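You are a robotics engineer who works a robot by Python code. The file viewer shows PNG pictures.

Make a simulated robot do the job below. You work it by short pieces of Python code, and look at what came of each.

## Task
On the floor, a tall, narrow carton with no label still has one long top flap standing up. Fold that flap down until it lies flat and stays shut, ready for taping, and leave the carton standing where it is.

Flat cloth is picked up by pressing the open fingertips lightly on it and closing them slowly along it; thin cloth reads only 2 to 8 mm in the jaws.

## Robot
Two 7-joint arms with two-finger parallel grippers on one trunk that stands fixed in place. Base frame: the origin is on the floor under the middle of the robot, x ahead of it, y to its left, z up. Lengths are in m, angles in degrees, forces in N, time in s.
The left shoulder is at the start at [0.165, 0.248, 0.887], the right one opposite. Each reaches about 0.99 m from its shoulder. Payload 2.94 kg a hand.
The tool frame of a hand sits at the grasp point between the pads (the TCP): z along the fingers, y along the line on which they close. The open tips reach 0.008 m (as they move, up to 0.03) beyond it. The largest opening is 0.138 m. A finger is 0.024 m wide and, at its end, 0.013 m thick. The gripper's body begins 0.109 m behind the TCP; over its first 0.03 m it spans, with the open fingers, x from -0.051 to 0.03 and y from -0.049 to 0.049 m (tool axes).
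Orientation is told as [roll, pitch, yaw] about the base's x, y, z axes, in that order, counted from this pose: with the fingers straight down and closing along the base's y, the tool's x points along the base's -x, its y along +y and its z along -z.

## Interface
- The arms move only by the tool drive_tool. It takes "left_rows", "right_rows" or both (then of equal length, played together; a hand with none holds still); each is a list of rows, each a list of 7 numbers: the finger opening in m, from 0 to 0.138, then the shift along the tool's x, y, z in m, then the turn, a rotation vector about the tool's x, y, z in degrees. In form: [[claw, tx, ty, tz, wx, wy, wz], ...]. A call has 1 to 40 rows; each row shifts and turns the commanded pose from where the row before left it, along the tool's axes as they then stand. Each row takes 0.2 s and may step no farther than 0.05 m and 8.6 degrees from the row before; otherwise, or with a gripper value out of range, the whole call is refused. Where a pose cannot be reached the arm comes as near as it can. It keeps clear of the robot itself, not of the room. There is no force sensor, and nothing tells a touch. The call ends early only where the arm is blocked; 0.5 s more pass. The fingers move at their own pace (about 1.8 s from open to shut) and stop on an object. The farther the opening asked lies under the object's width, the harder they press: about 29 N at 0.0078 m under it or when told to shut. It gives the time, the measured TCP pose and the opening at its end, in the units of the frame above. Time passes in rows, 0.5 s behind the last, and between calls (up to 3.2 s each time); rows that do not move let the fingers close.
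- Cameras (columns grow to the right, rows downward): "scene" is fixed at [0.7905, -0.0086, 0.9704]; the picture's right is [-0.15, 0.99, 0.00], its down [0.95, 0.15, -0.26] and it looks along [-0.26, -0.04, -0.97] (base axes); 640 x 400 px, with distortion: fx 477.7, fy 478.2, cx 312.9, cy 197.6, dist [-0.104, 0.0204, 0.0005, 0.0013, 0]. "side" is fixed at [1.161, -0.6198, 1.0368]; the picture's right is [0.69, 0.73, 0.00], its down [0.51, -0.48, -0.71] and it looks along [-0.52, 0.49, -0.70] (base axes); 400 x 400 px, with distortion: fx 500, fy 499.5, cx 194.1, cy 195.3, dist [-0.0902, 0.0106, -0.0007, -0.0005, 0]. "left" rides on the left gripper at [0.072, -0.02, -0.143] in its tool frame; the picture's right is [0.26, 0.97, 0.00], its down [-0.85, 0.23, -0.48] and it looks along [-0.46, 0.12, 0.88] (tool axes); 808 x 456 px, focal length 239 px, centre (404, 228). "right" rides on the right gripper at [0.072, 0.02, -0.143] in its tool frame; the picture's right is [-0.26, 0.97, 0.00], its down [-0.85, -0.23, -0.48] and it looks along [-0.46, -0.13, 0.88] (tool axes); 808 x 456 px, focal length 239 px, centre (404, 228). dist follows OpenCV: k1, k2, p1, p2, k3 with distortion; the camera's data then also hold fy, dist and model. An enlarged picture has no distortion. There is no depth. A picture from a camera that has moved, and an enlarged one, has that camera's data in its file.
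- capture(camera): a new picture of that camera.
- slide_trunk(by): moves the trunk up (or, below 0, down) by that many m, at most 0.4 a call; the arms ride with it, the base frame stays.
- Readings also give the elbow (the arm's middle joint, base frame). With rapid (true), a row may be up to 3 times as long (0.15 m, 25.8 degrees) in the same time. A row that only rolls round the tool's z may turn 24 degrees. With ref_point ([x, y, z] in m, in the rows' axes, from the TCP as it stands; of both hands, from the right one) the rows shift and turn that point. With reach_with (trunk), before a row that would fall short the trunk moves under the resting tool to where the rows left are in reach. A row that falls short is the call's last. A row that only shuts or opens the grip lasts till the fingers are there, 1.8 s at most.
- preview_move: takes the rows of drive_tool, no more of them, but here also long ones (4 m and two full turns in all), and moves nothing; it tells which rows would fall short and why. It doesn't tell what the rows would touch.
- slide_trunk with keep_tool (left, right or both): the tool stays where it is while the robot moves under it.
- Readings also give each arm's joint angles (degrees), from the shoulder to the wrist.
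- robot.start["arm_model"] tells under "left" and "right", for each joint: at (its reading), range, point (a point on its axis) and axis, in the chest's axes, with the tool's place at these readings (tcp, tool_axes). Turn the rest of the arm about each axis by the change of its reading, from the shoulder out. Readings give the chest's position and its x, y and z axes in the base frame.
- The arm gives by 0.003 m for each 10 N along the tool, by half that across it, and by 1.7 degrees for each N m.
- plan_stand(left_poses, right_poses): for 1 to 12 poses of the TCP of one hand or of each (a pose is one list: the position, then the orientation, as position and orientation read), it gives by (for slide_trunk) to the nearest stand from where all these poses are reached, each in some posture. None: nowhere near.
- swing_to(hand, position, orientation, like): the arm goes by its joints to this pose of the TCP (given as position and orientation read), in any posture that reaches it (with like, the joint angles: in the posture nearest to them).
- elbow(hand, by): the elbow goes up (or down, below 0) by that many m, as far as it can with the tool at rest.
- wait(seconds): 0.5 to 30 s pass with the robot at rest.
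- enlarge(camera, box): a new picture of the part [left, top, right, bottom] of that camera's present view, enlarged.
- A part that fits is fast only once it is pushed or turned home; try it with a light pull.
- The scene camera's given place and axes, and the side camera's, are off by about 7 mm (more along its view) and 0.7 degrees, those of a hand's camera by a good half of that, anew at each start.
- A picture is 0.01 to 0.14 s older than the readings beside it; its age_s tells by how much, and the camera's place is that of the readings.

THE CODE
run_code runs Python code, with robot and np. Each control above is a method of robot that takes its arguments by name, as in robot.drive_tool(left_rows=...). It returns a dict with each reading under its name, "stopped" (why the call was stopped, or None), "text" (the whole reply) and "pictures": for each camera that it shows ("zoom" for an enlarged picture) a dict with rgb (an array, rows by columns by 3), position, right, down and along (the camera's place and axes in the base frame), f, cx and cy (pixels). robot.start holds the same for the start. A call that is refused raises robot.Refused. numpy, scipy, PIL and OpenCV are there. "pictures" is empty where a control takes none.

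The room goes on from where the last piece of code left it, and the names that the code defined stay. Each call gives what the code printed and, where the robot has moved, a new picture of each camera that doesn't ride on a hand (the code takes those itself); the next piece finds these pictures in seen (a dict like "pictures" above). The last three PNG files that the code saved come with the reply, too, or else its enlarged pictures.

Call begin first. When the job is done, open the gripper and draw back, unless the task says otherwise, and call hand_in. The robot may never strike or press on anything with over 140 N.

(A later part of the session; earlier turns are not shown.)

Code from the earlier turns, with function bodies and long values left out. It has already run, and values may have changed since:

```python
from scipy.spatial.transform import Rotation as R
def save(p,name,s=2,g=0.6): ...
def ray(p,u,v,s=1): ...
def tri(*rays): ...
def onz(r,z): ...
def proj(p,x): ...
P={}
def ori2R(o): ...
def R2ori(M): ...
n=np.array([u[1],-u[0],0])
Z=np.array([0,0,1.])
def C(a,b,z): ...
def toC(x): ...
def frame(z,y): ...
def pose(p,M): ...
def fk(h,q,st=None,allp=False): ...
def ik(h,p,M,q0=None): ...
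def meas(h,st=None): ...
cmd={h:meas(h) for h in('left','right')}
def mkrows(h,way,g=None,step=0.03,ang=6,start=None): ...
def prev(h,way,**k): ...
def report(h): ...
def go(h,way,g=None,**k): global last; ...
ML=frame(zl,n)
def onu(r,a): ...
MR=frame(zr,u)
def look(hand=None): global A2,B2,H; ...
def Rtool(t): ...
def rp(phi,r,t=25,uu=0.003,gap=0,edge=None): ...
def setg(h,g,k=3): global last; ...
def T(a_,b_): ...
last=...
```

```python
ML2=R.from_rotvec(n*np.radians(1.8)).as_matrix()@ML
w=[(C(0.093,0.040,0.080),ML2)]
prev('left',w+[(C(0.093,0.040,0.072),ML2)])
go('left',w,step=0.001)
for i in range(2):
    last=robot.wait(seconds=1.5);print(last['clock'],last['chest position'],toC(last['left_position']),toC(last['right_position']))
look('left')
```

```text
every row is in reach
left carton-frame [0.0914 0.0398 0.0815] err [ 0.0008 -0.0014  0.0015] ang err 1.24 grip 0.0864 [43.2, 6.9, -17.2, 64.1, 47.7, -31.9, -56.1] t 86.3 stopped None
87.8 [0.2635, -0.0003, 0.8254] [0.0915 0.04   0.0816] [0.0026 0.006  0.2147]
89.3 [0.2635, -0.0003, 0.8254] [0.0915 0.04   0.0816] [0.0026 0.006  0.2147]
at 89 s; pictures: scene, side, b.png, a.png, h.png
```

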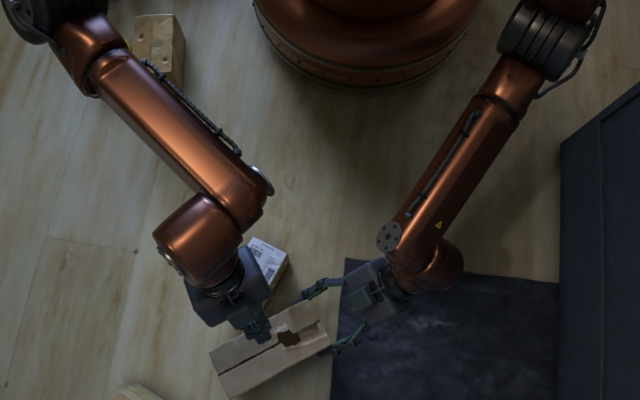

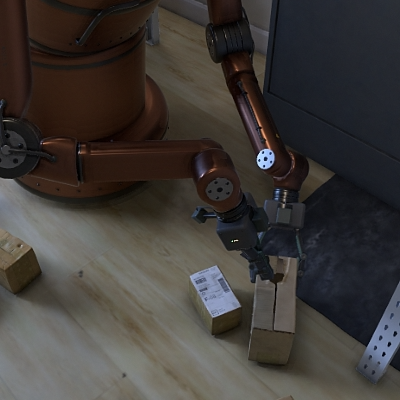

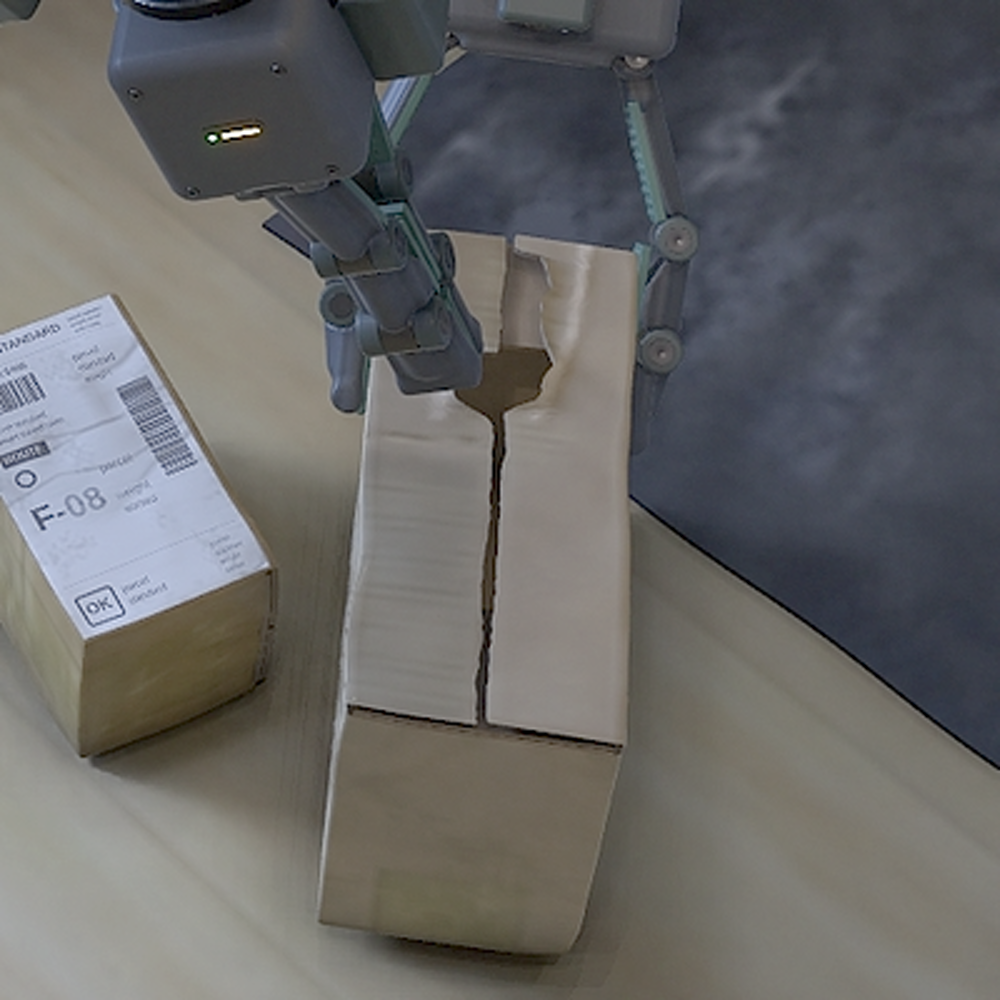

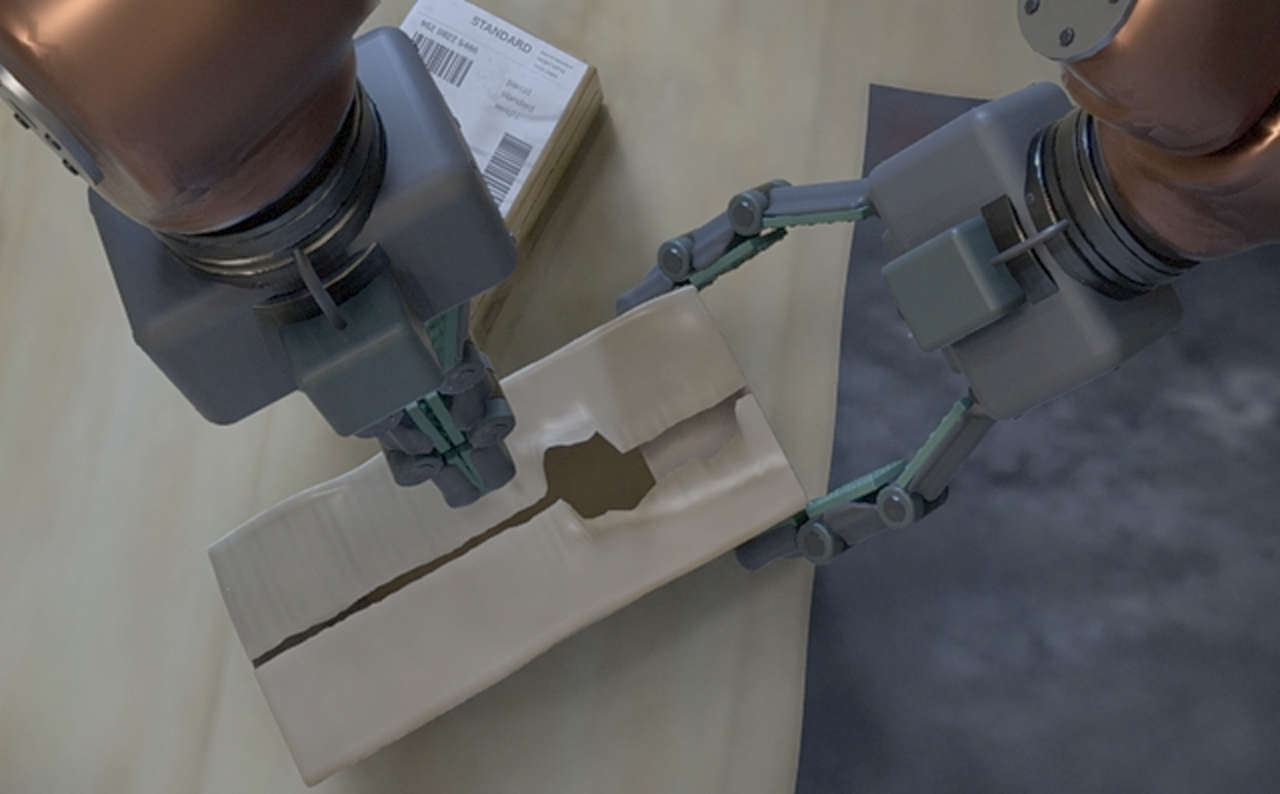

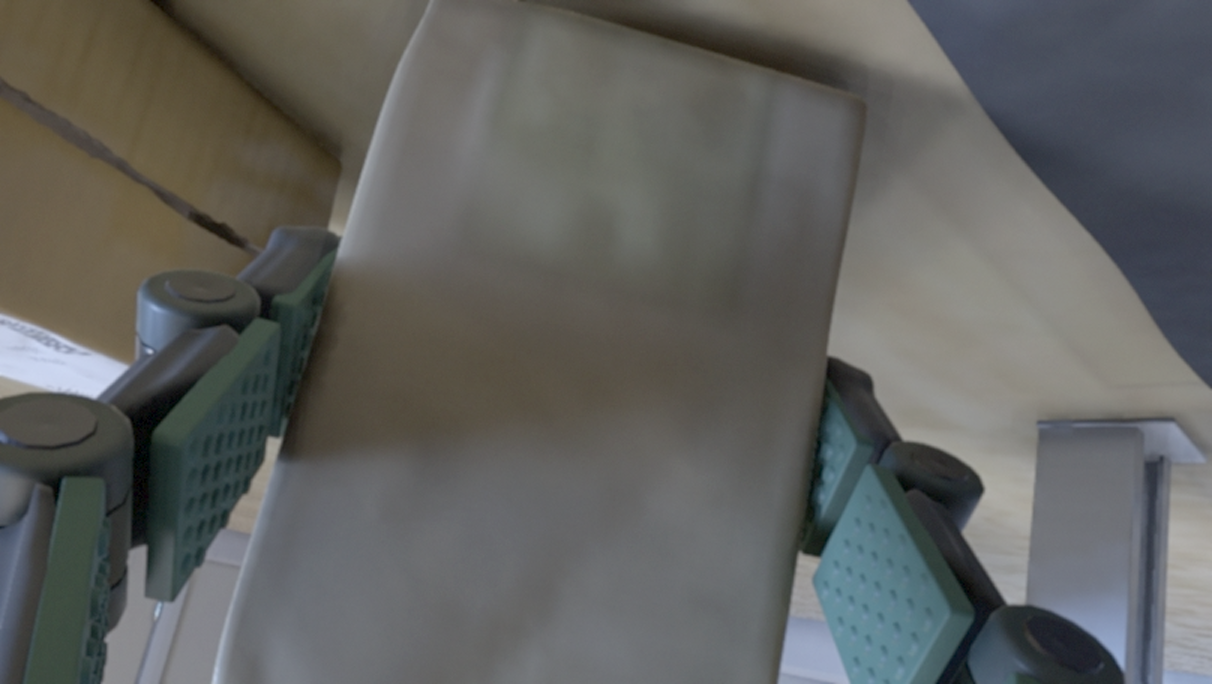

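```python
for k,(a_,b_) in {'eR':((256,668),(487,722)),'eL':((750,393),(515,236)),'fL':((807,500),(635,252)),'fR':((307,786),(626,744))}.items():
    print(k,T(a_,b_),toC(P[k]),T(a_,b_)-toC(P[k]))
```

```text
eR [-0.1028  0.0433  0.1507] [-0.0949  0.0414  0.1431] [-0.0079  0.0019  0.0076]
eL [0.0862 0.0408 0.1527] [0.0942 0.0412 0.1449] [-0.008  -0.0004  0.0078]
fL [0.087  0.0815 0.152 ] [0.0945 0.0821 0.1436] [-0.0075 -0.0006  0.0084]
fR [-0.103   0.0849  0.1509] [-0.0947  0.083   0.1404] [-0.0083  0.002   0.0105]
at 89 s; pictures: none, as the robot has not moved
```

```python
go('left',[(C(0.100,0.040,0.078),ML2),(C(0.100,0.040,0.0725),ML2)],step=0.001)
print(last['chest position'])
setg('left',0.088,2)
setg('left',0.094,2)
setg('left',0.125,4)
last=robot.wait(seconds=2);report('left');print(last['chest position'])
look('left')
```

```text
left carton-frame [0.1011 0.0401 0.0743] err [-0.0006  0.001   0.0018] ang err 1.36 grip 0.0864 [42.9, 7.0, -16.0, 63.5, 49.6, -32.4, -59.0] t 92.5 stopped None
[0.2634, 0.0002, 0.8242]
left carton-frame [0.1001 0.0387 0.0739] err [-0.0011 -0.0007  0.0014] ang err 1.42 grip 0.0884 [42.9, 6.9, -16.0, 63.4, 49.7, -32.3, -59.1] t 94.3 stopped None
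left carton-frame [0.1029 0.0411 0.0751] err [-0.0008  0.003   0.0026] ang err 1.36 grip 0.0943 [42.9, 7.0, -15.9, 63.5, 49.6, -32.3, -59.0] t 95.1 stopped None
left carton-frame [0.1027 0.0408 0.0748] err [-0.001   0.0027  0.0023] ang err 1.52 grip 0.1252 [42.9, 7.1, -16.1, 63.4, 50.1, -32.1, -59.4] t 96.7 stopped None
left carton-frame [0.1028 0.0409 0.0748] err [-0.001   0.0028  0.0023] ang err 1.52 grip 0.1252 [42.9, 7.1, -16.1, 63.4, 50.1, -32.1, -59.4] t 98.7 stopped None
[0.2635, 0.0002, 0.8241]
at 99 s; pictures: scene, side, b.png, a.png, h.png
```

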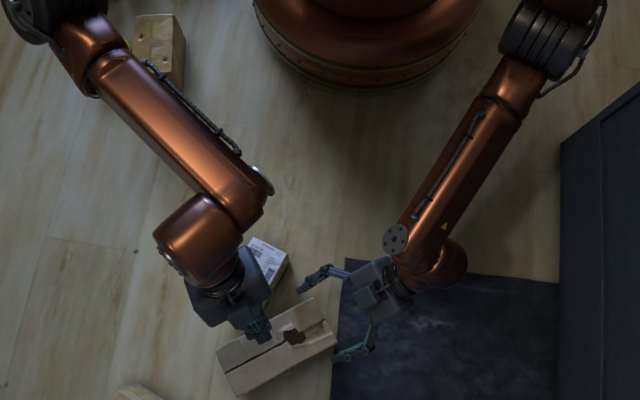

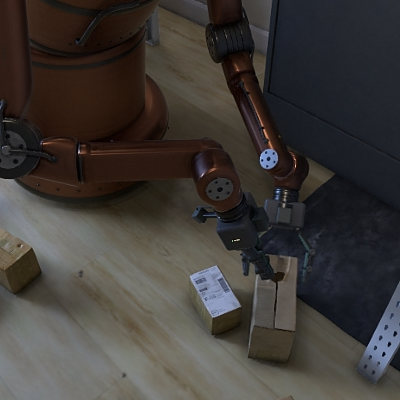

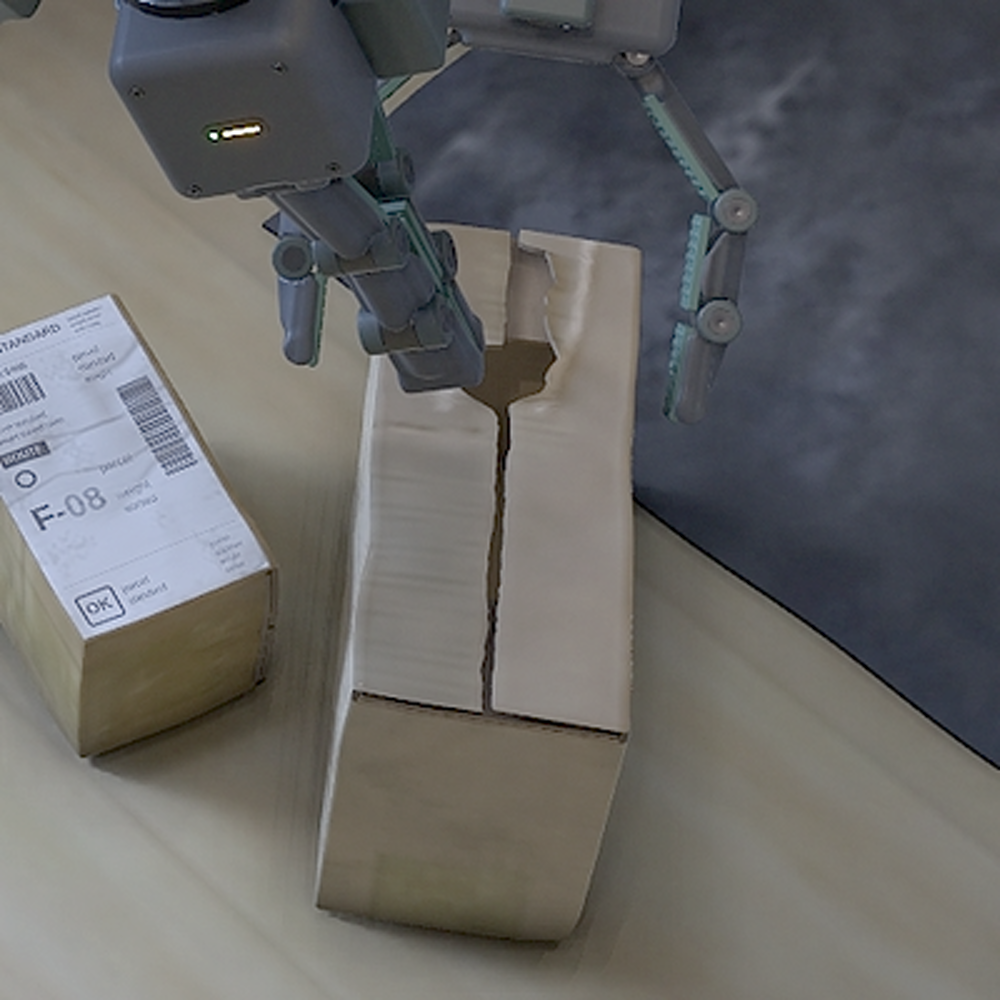

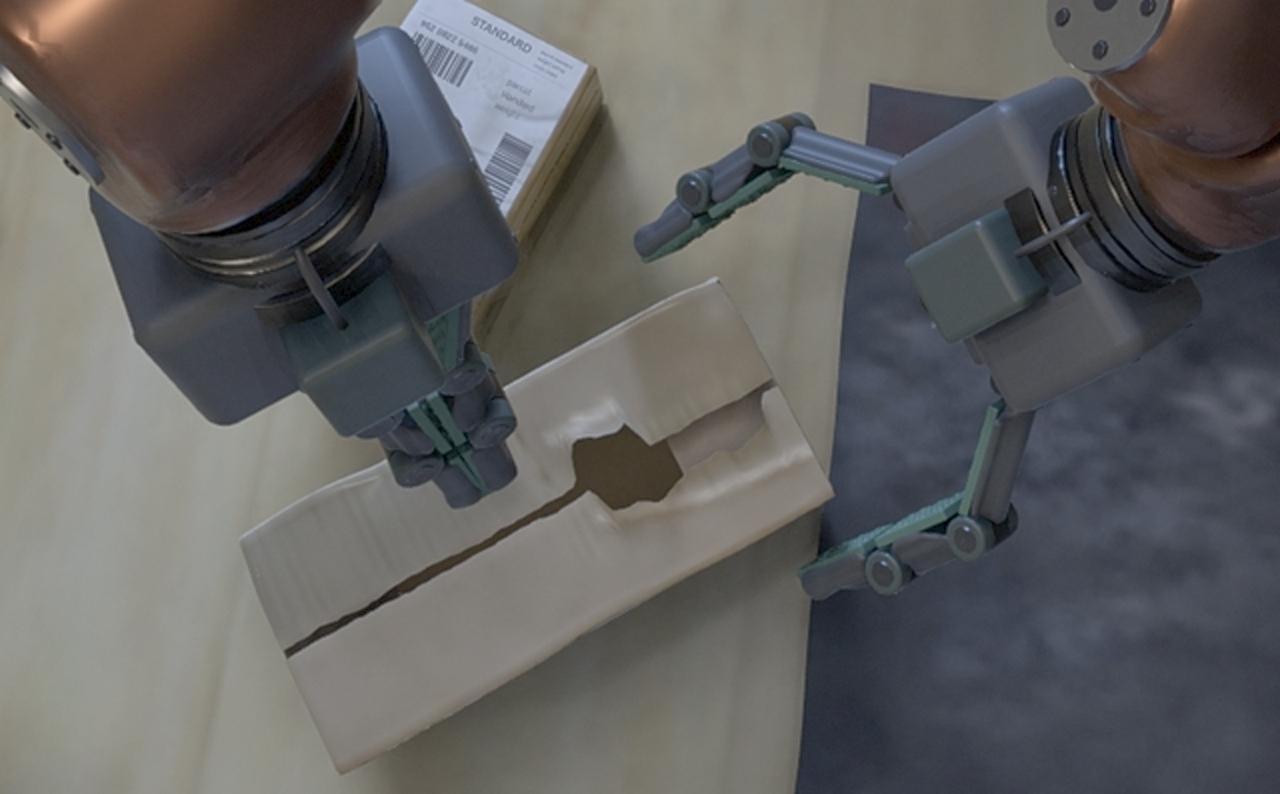

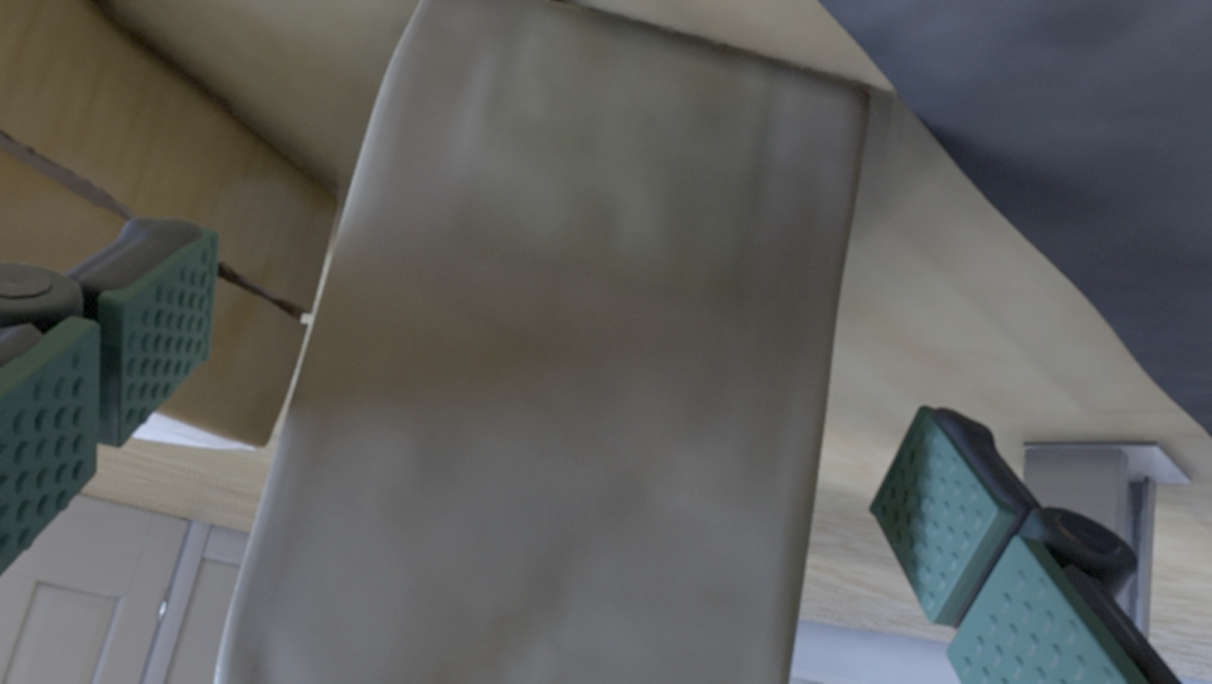

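```python
p0=cmd['left'][0]
go('left',[(p0-0.09*ML2[:,2],ML2)],g=0.138,step=0.006)
go('right',[(C(0.003,-0.03,0.27),MR),(C(-0.04,-0.14,0.32),MR)],step=0.01)
last=robot.wait(seconds=3)
LZ=robot.enlarge(camera='left',box=[310,160,490,300])['pictures']['zoom'];save(LZ,'l.png',1.5)
go('left',[(p0-0.14*ML2[:,2]+0.10*Z-0.03*n,ML2)],step=0.01)
setg('right',0.138,3)
last=robot.wait(seconds=20);report('left');report('right')
A2=robot.enlarge(camera='scene', box=[195,280,350,400])['pictures']['zoom']
B2=robot.enlarge(camera='side', box=[205,235,335,370])['pictures']['zoom']
save(A2,'a.png');save(B2,'b.png',2.5)
```

```text
left carton-frame [0.1708 0.0391 0.1303] err [-0.0035  0.0033 -0.0033] ang err 0.45 grip 0.1381 [32.8, 15.6, -19.9, 83.5, 43.3, -38.4, -44.2] t 104.0 stopped None
right carton-frame [-0.0414 -0.1379  0.3194] err [ 0.0025  0.0001 -0.0006] ang err 0.57 grip 0.0 [41.8, 51.1, -36.8, 115.3, 36.3, -66.9, 19.4] t 109.8 stopped None
left carton-frame [0.2041 0.0096 0.2669] err [-0.0011  0.0008 -0.0007] ang err 0.25 grip 0.1381 [28.2, 18.7, -18.2, 103.3, 37.8, -54.3, -30.8] t 117.1 stopped None
right carton-frame [-0.0391 -0.1386  0.3207] err [0.0006 0.0015 0.0007] ang err 0.48 grip 0.138 [43.4, 50.0, -37.5, 111.6, 38.2, -66.4, 17.9] t 120.1 stopped None
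left carton-frame [0.204  0.0103 0.2681] err [-0.0005  0.0012  0.0005] ang err 0.22 grip 0.1381 [28.2, 18.7, -18.2, 103.5, 37.7, -54.3, -30.8] t 140.1 stopped None
right carton-frame [-0.0406 -0.1393  0.3211] err [ 0.0009 -0.0001  0.0011] ang err 0.41 grip 0.138 [43.4, 50.0, -37.5, 111.6, 38.3, -66.5, 17.8] t 140.1 stopped None
at 140 s; pictures: scene, side, l.png, a.png, b.png
```

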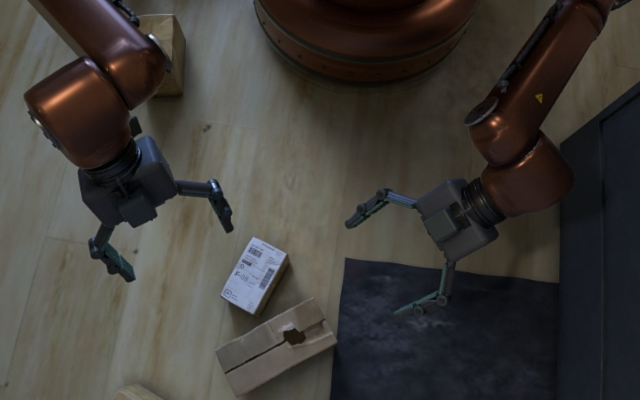

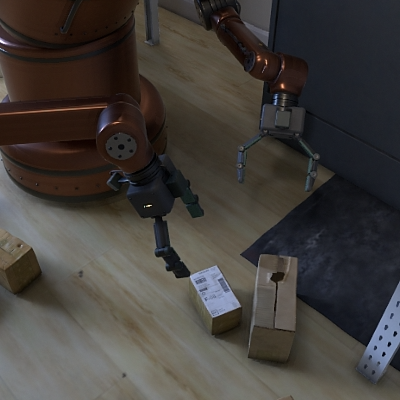

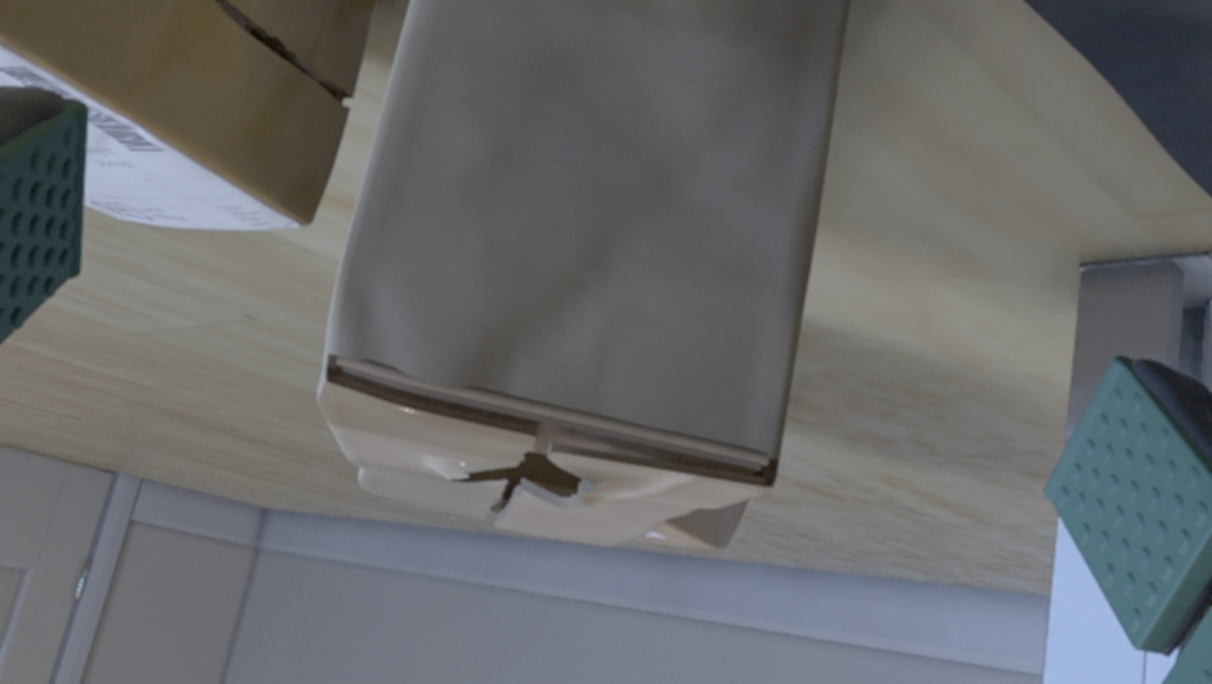

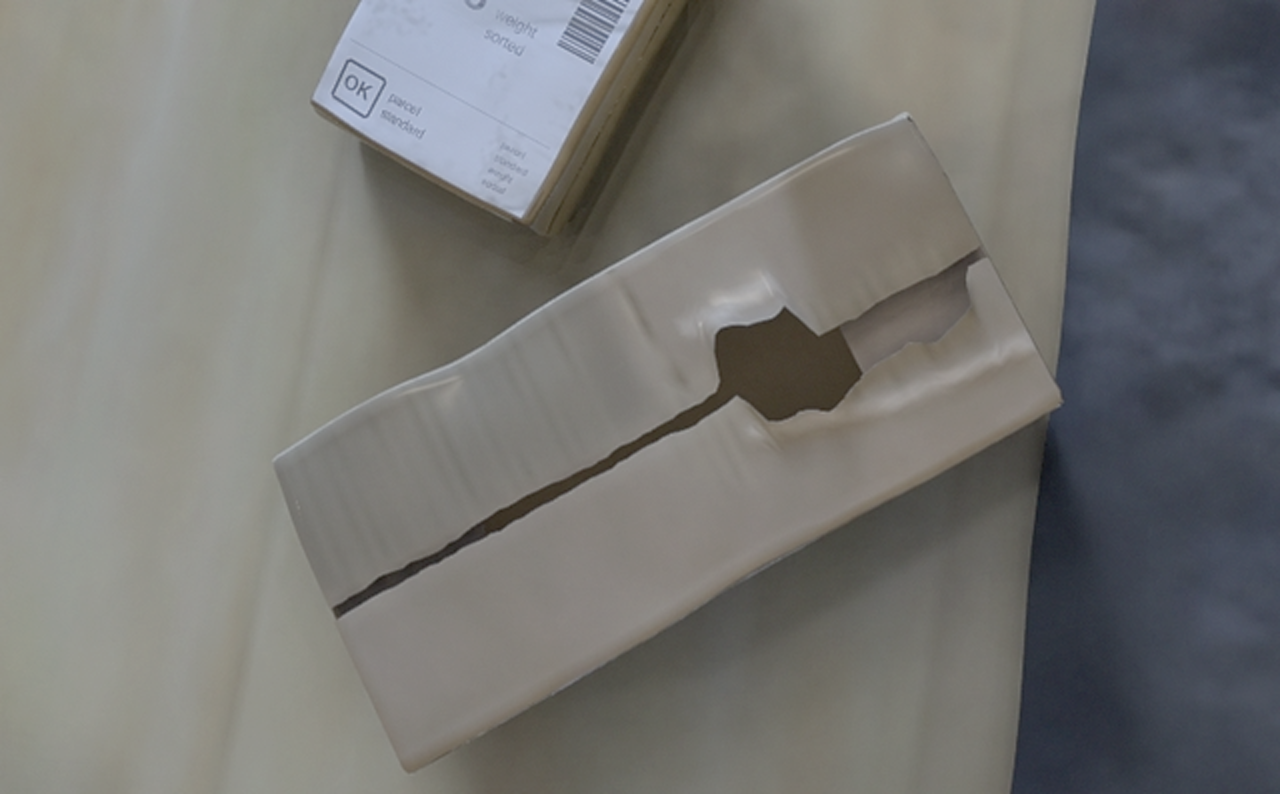

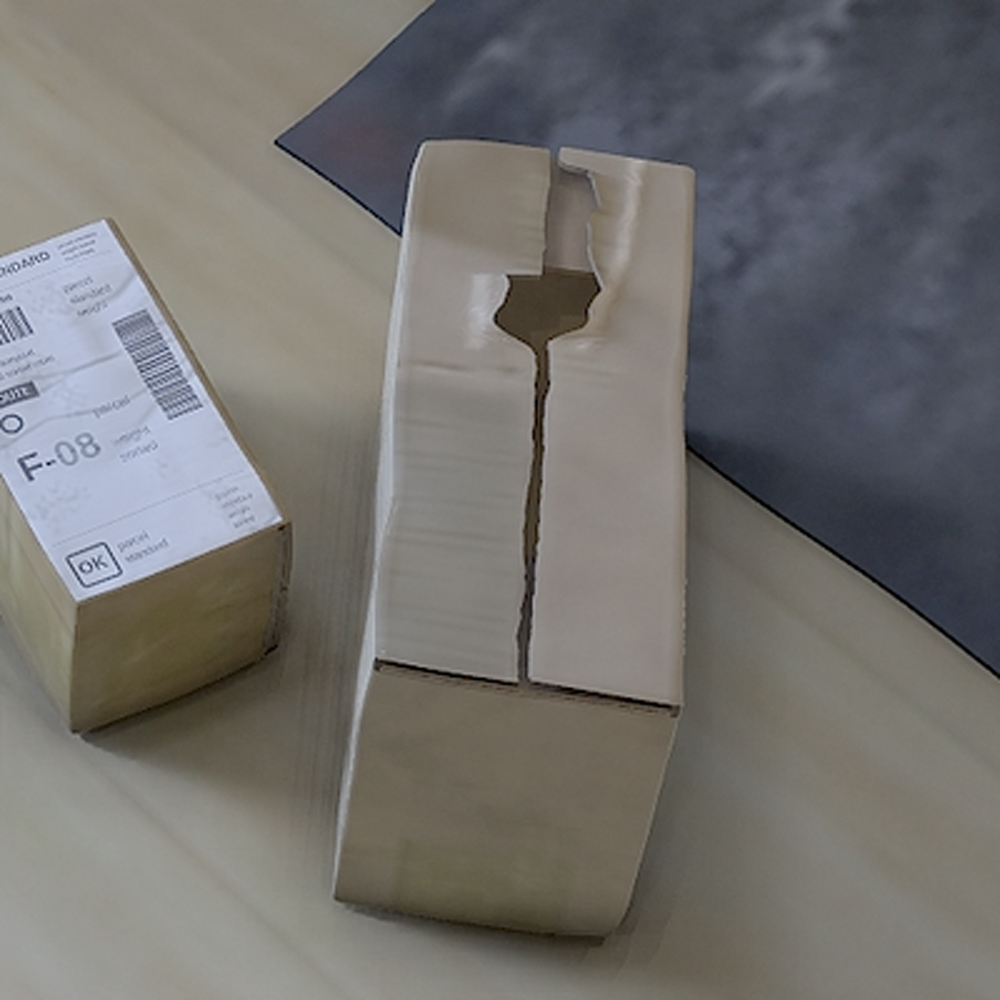

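```python
Q={k:T(*v) for k,v in {'hR':((274,462),(375,657)),'tipR':((333,607),(519,682)),'hL':((909,115),(423,141)),'tipL':((981,246),(550,149)),'eR':((337,619),(529,680)),'eL':((987,257),(561,148)),'fL':((1061,399),(694,168)),'fR':((409,772),(679,707)),'lab1':((312,101),(77,601))}.items()}
for k in Q: print(k,Q[k],Q[k]-toC(P[k]))
for s in 'RL':
    d=Q['tip'+s]-Q['h'+s];print('flap angle',np.degrees(np.arctan2(d[2],d[1])))
```

```text
hR [-0.0926  0.0027  0.1409] [0.0012 0.0032 0.0042]
tipR [-0.0937  0.0425  0.1415] [-0.      0.0523 -0.0408]
hL [0.0947 0.0006 0.1398] [0.0009 0.0001 0.0027]
tipL [0.0958 0.0399 0.1431] [ 0.0009  0.05   -0.0374]
eR [-0.0936  0.0453  0.1432] [0.0012 0.004  0.0001]
eL [0.0959 0.0431 0.1443] [ 0.0017  0.0019 -0.0006]
fL [0.0962 0.0842 0.143 ] [ 0.0017  0.0021 -0.0005]
fR [-0.0932  0.0869  0.1406] [0.0015 0.004  0.0002]
lab1 [-0.0537 -0.0855  0.0824] [0. 0. 0.]
flap angle 0.879237401639516
flap angle 4.871321481168815
at 140 s; pictures: none, as the robot has not moved
```

Request:
hand_in()

```text
Handed in.
```

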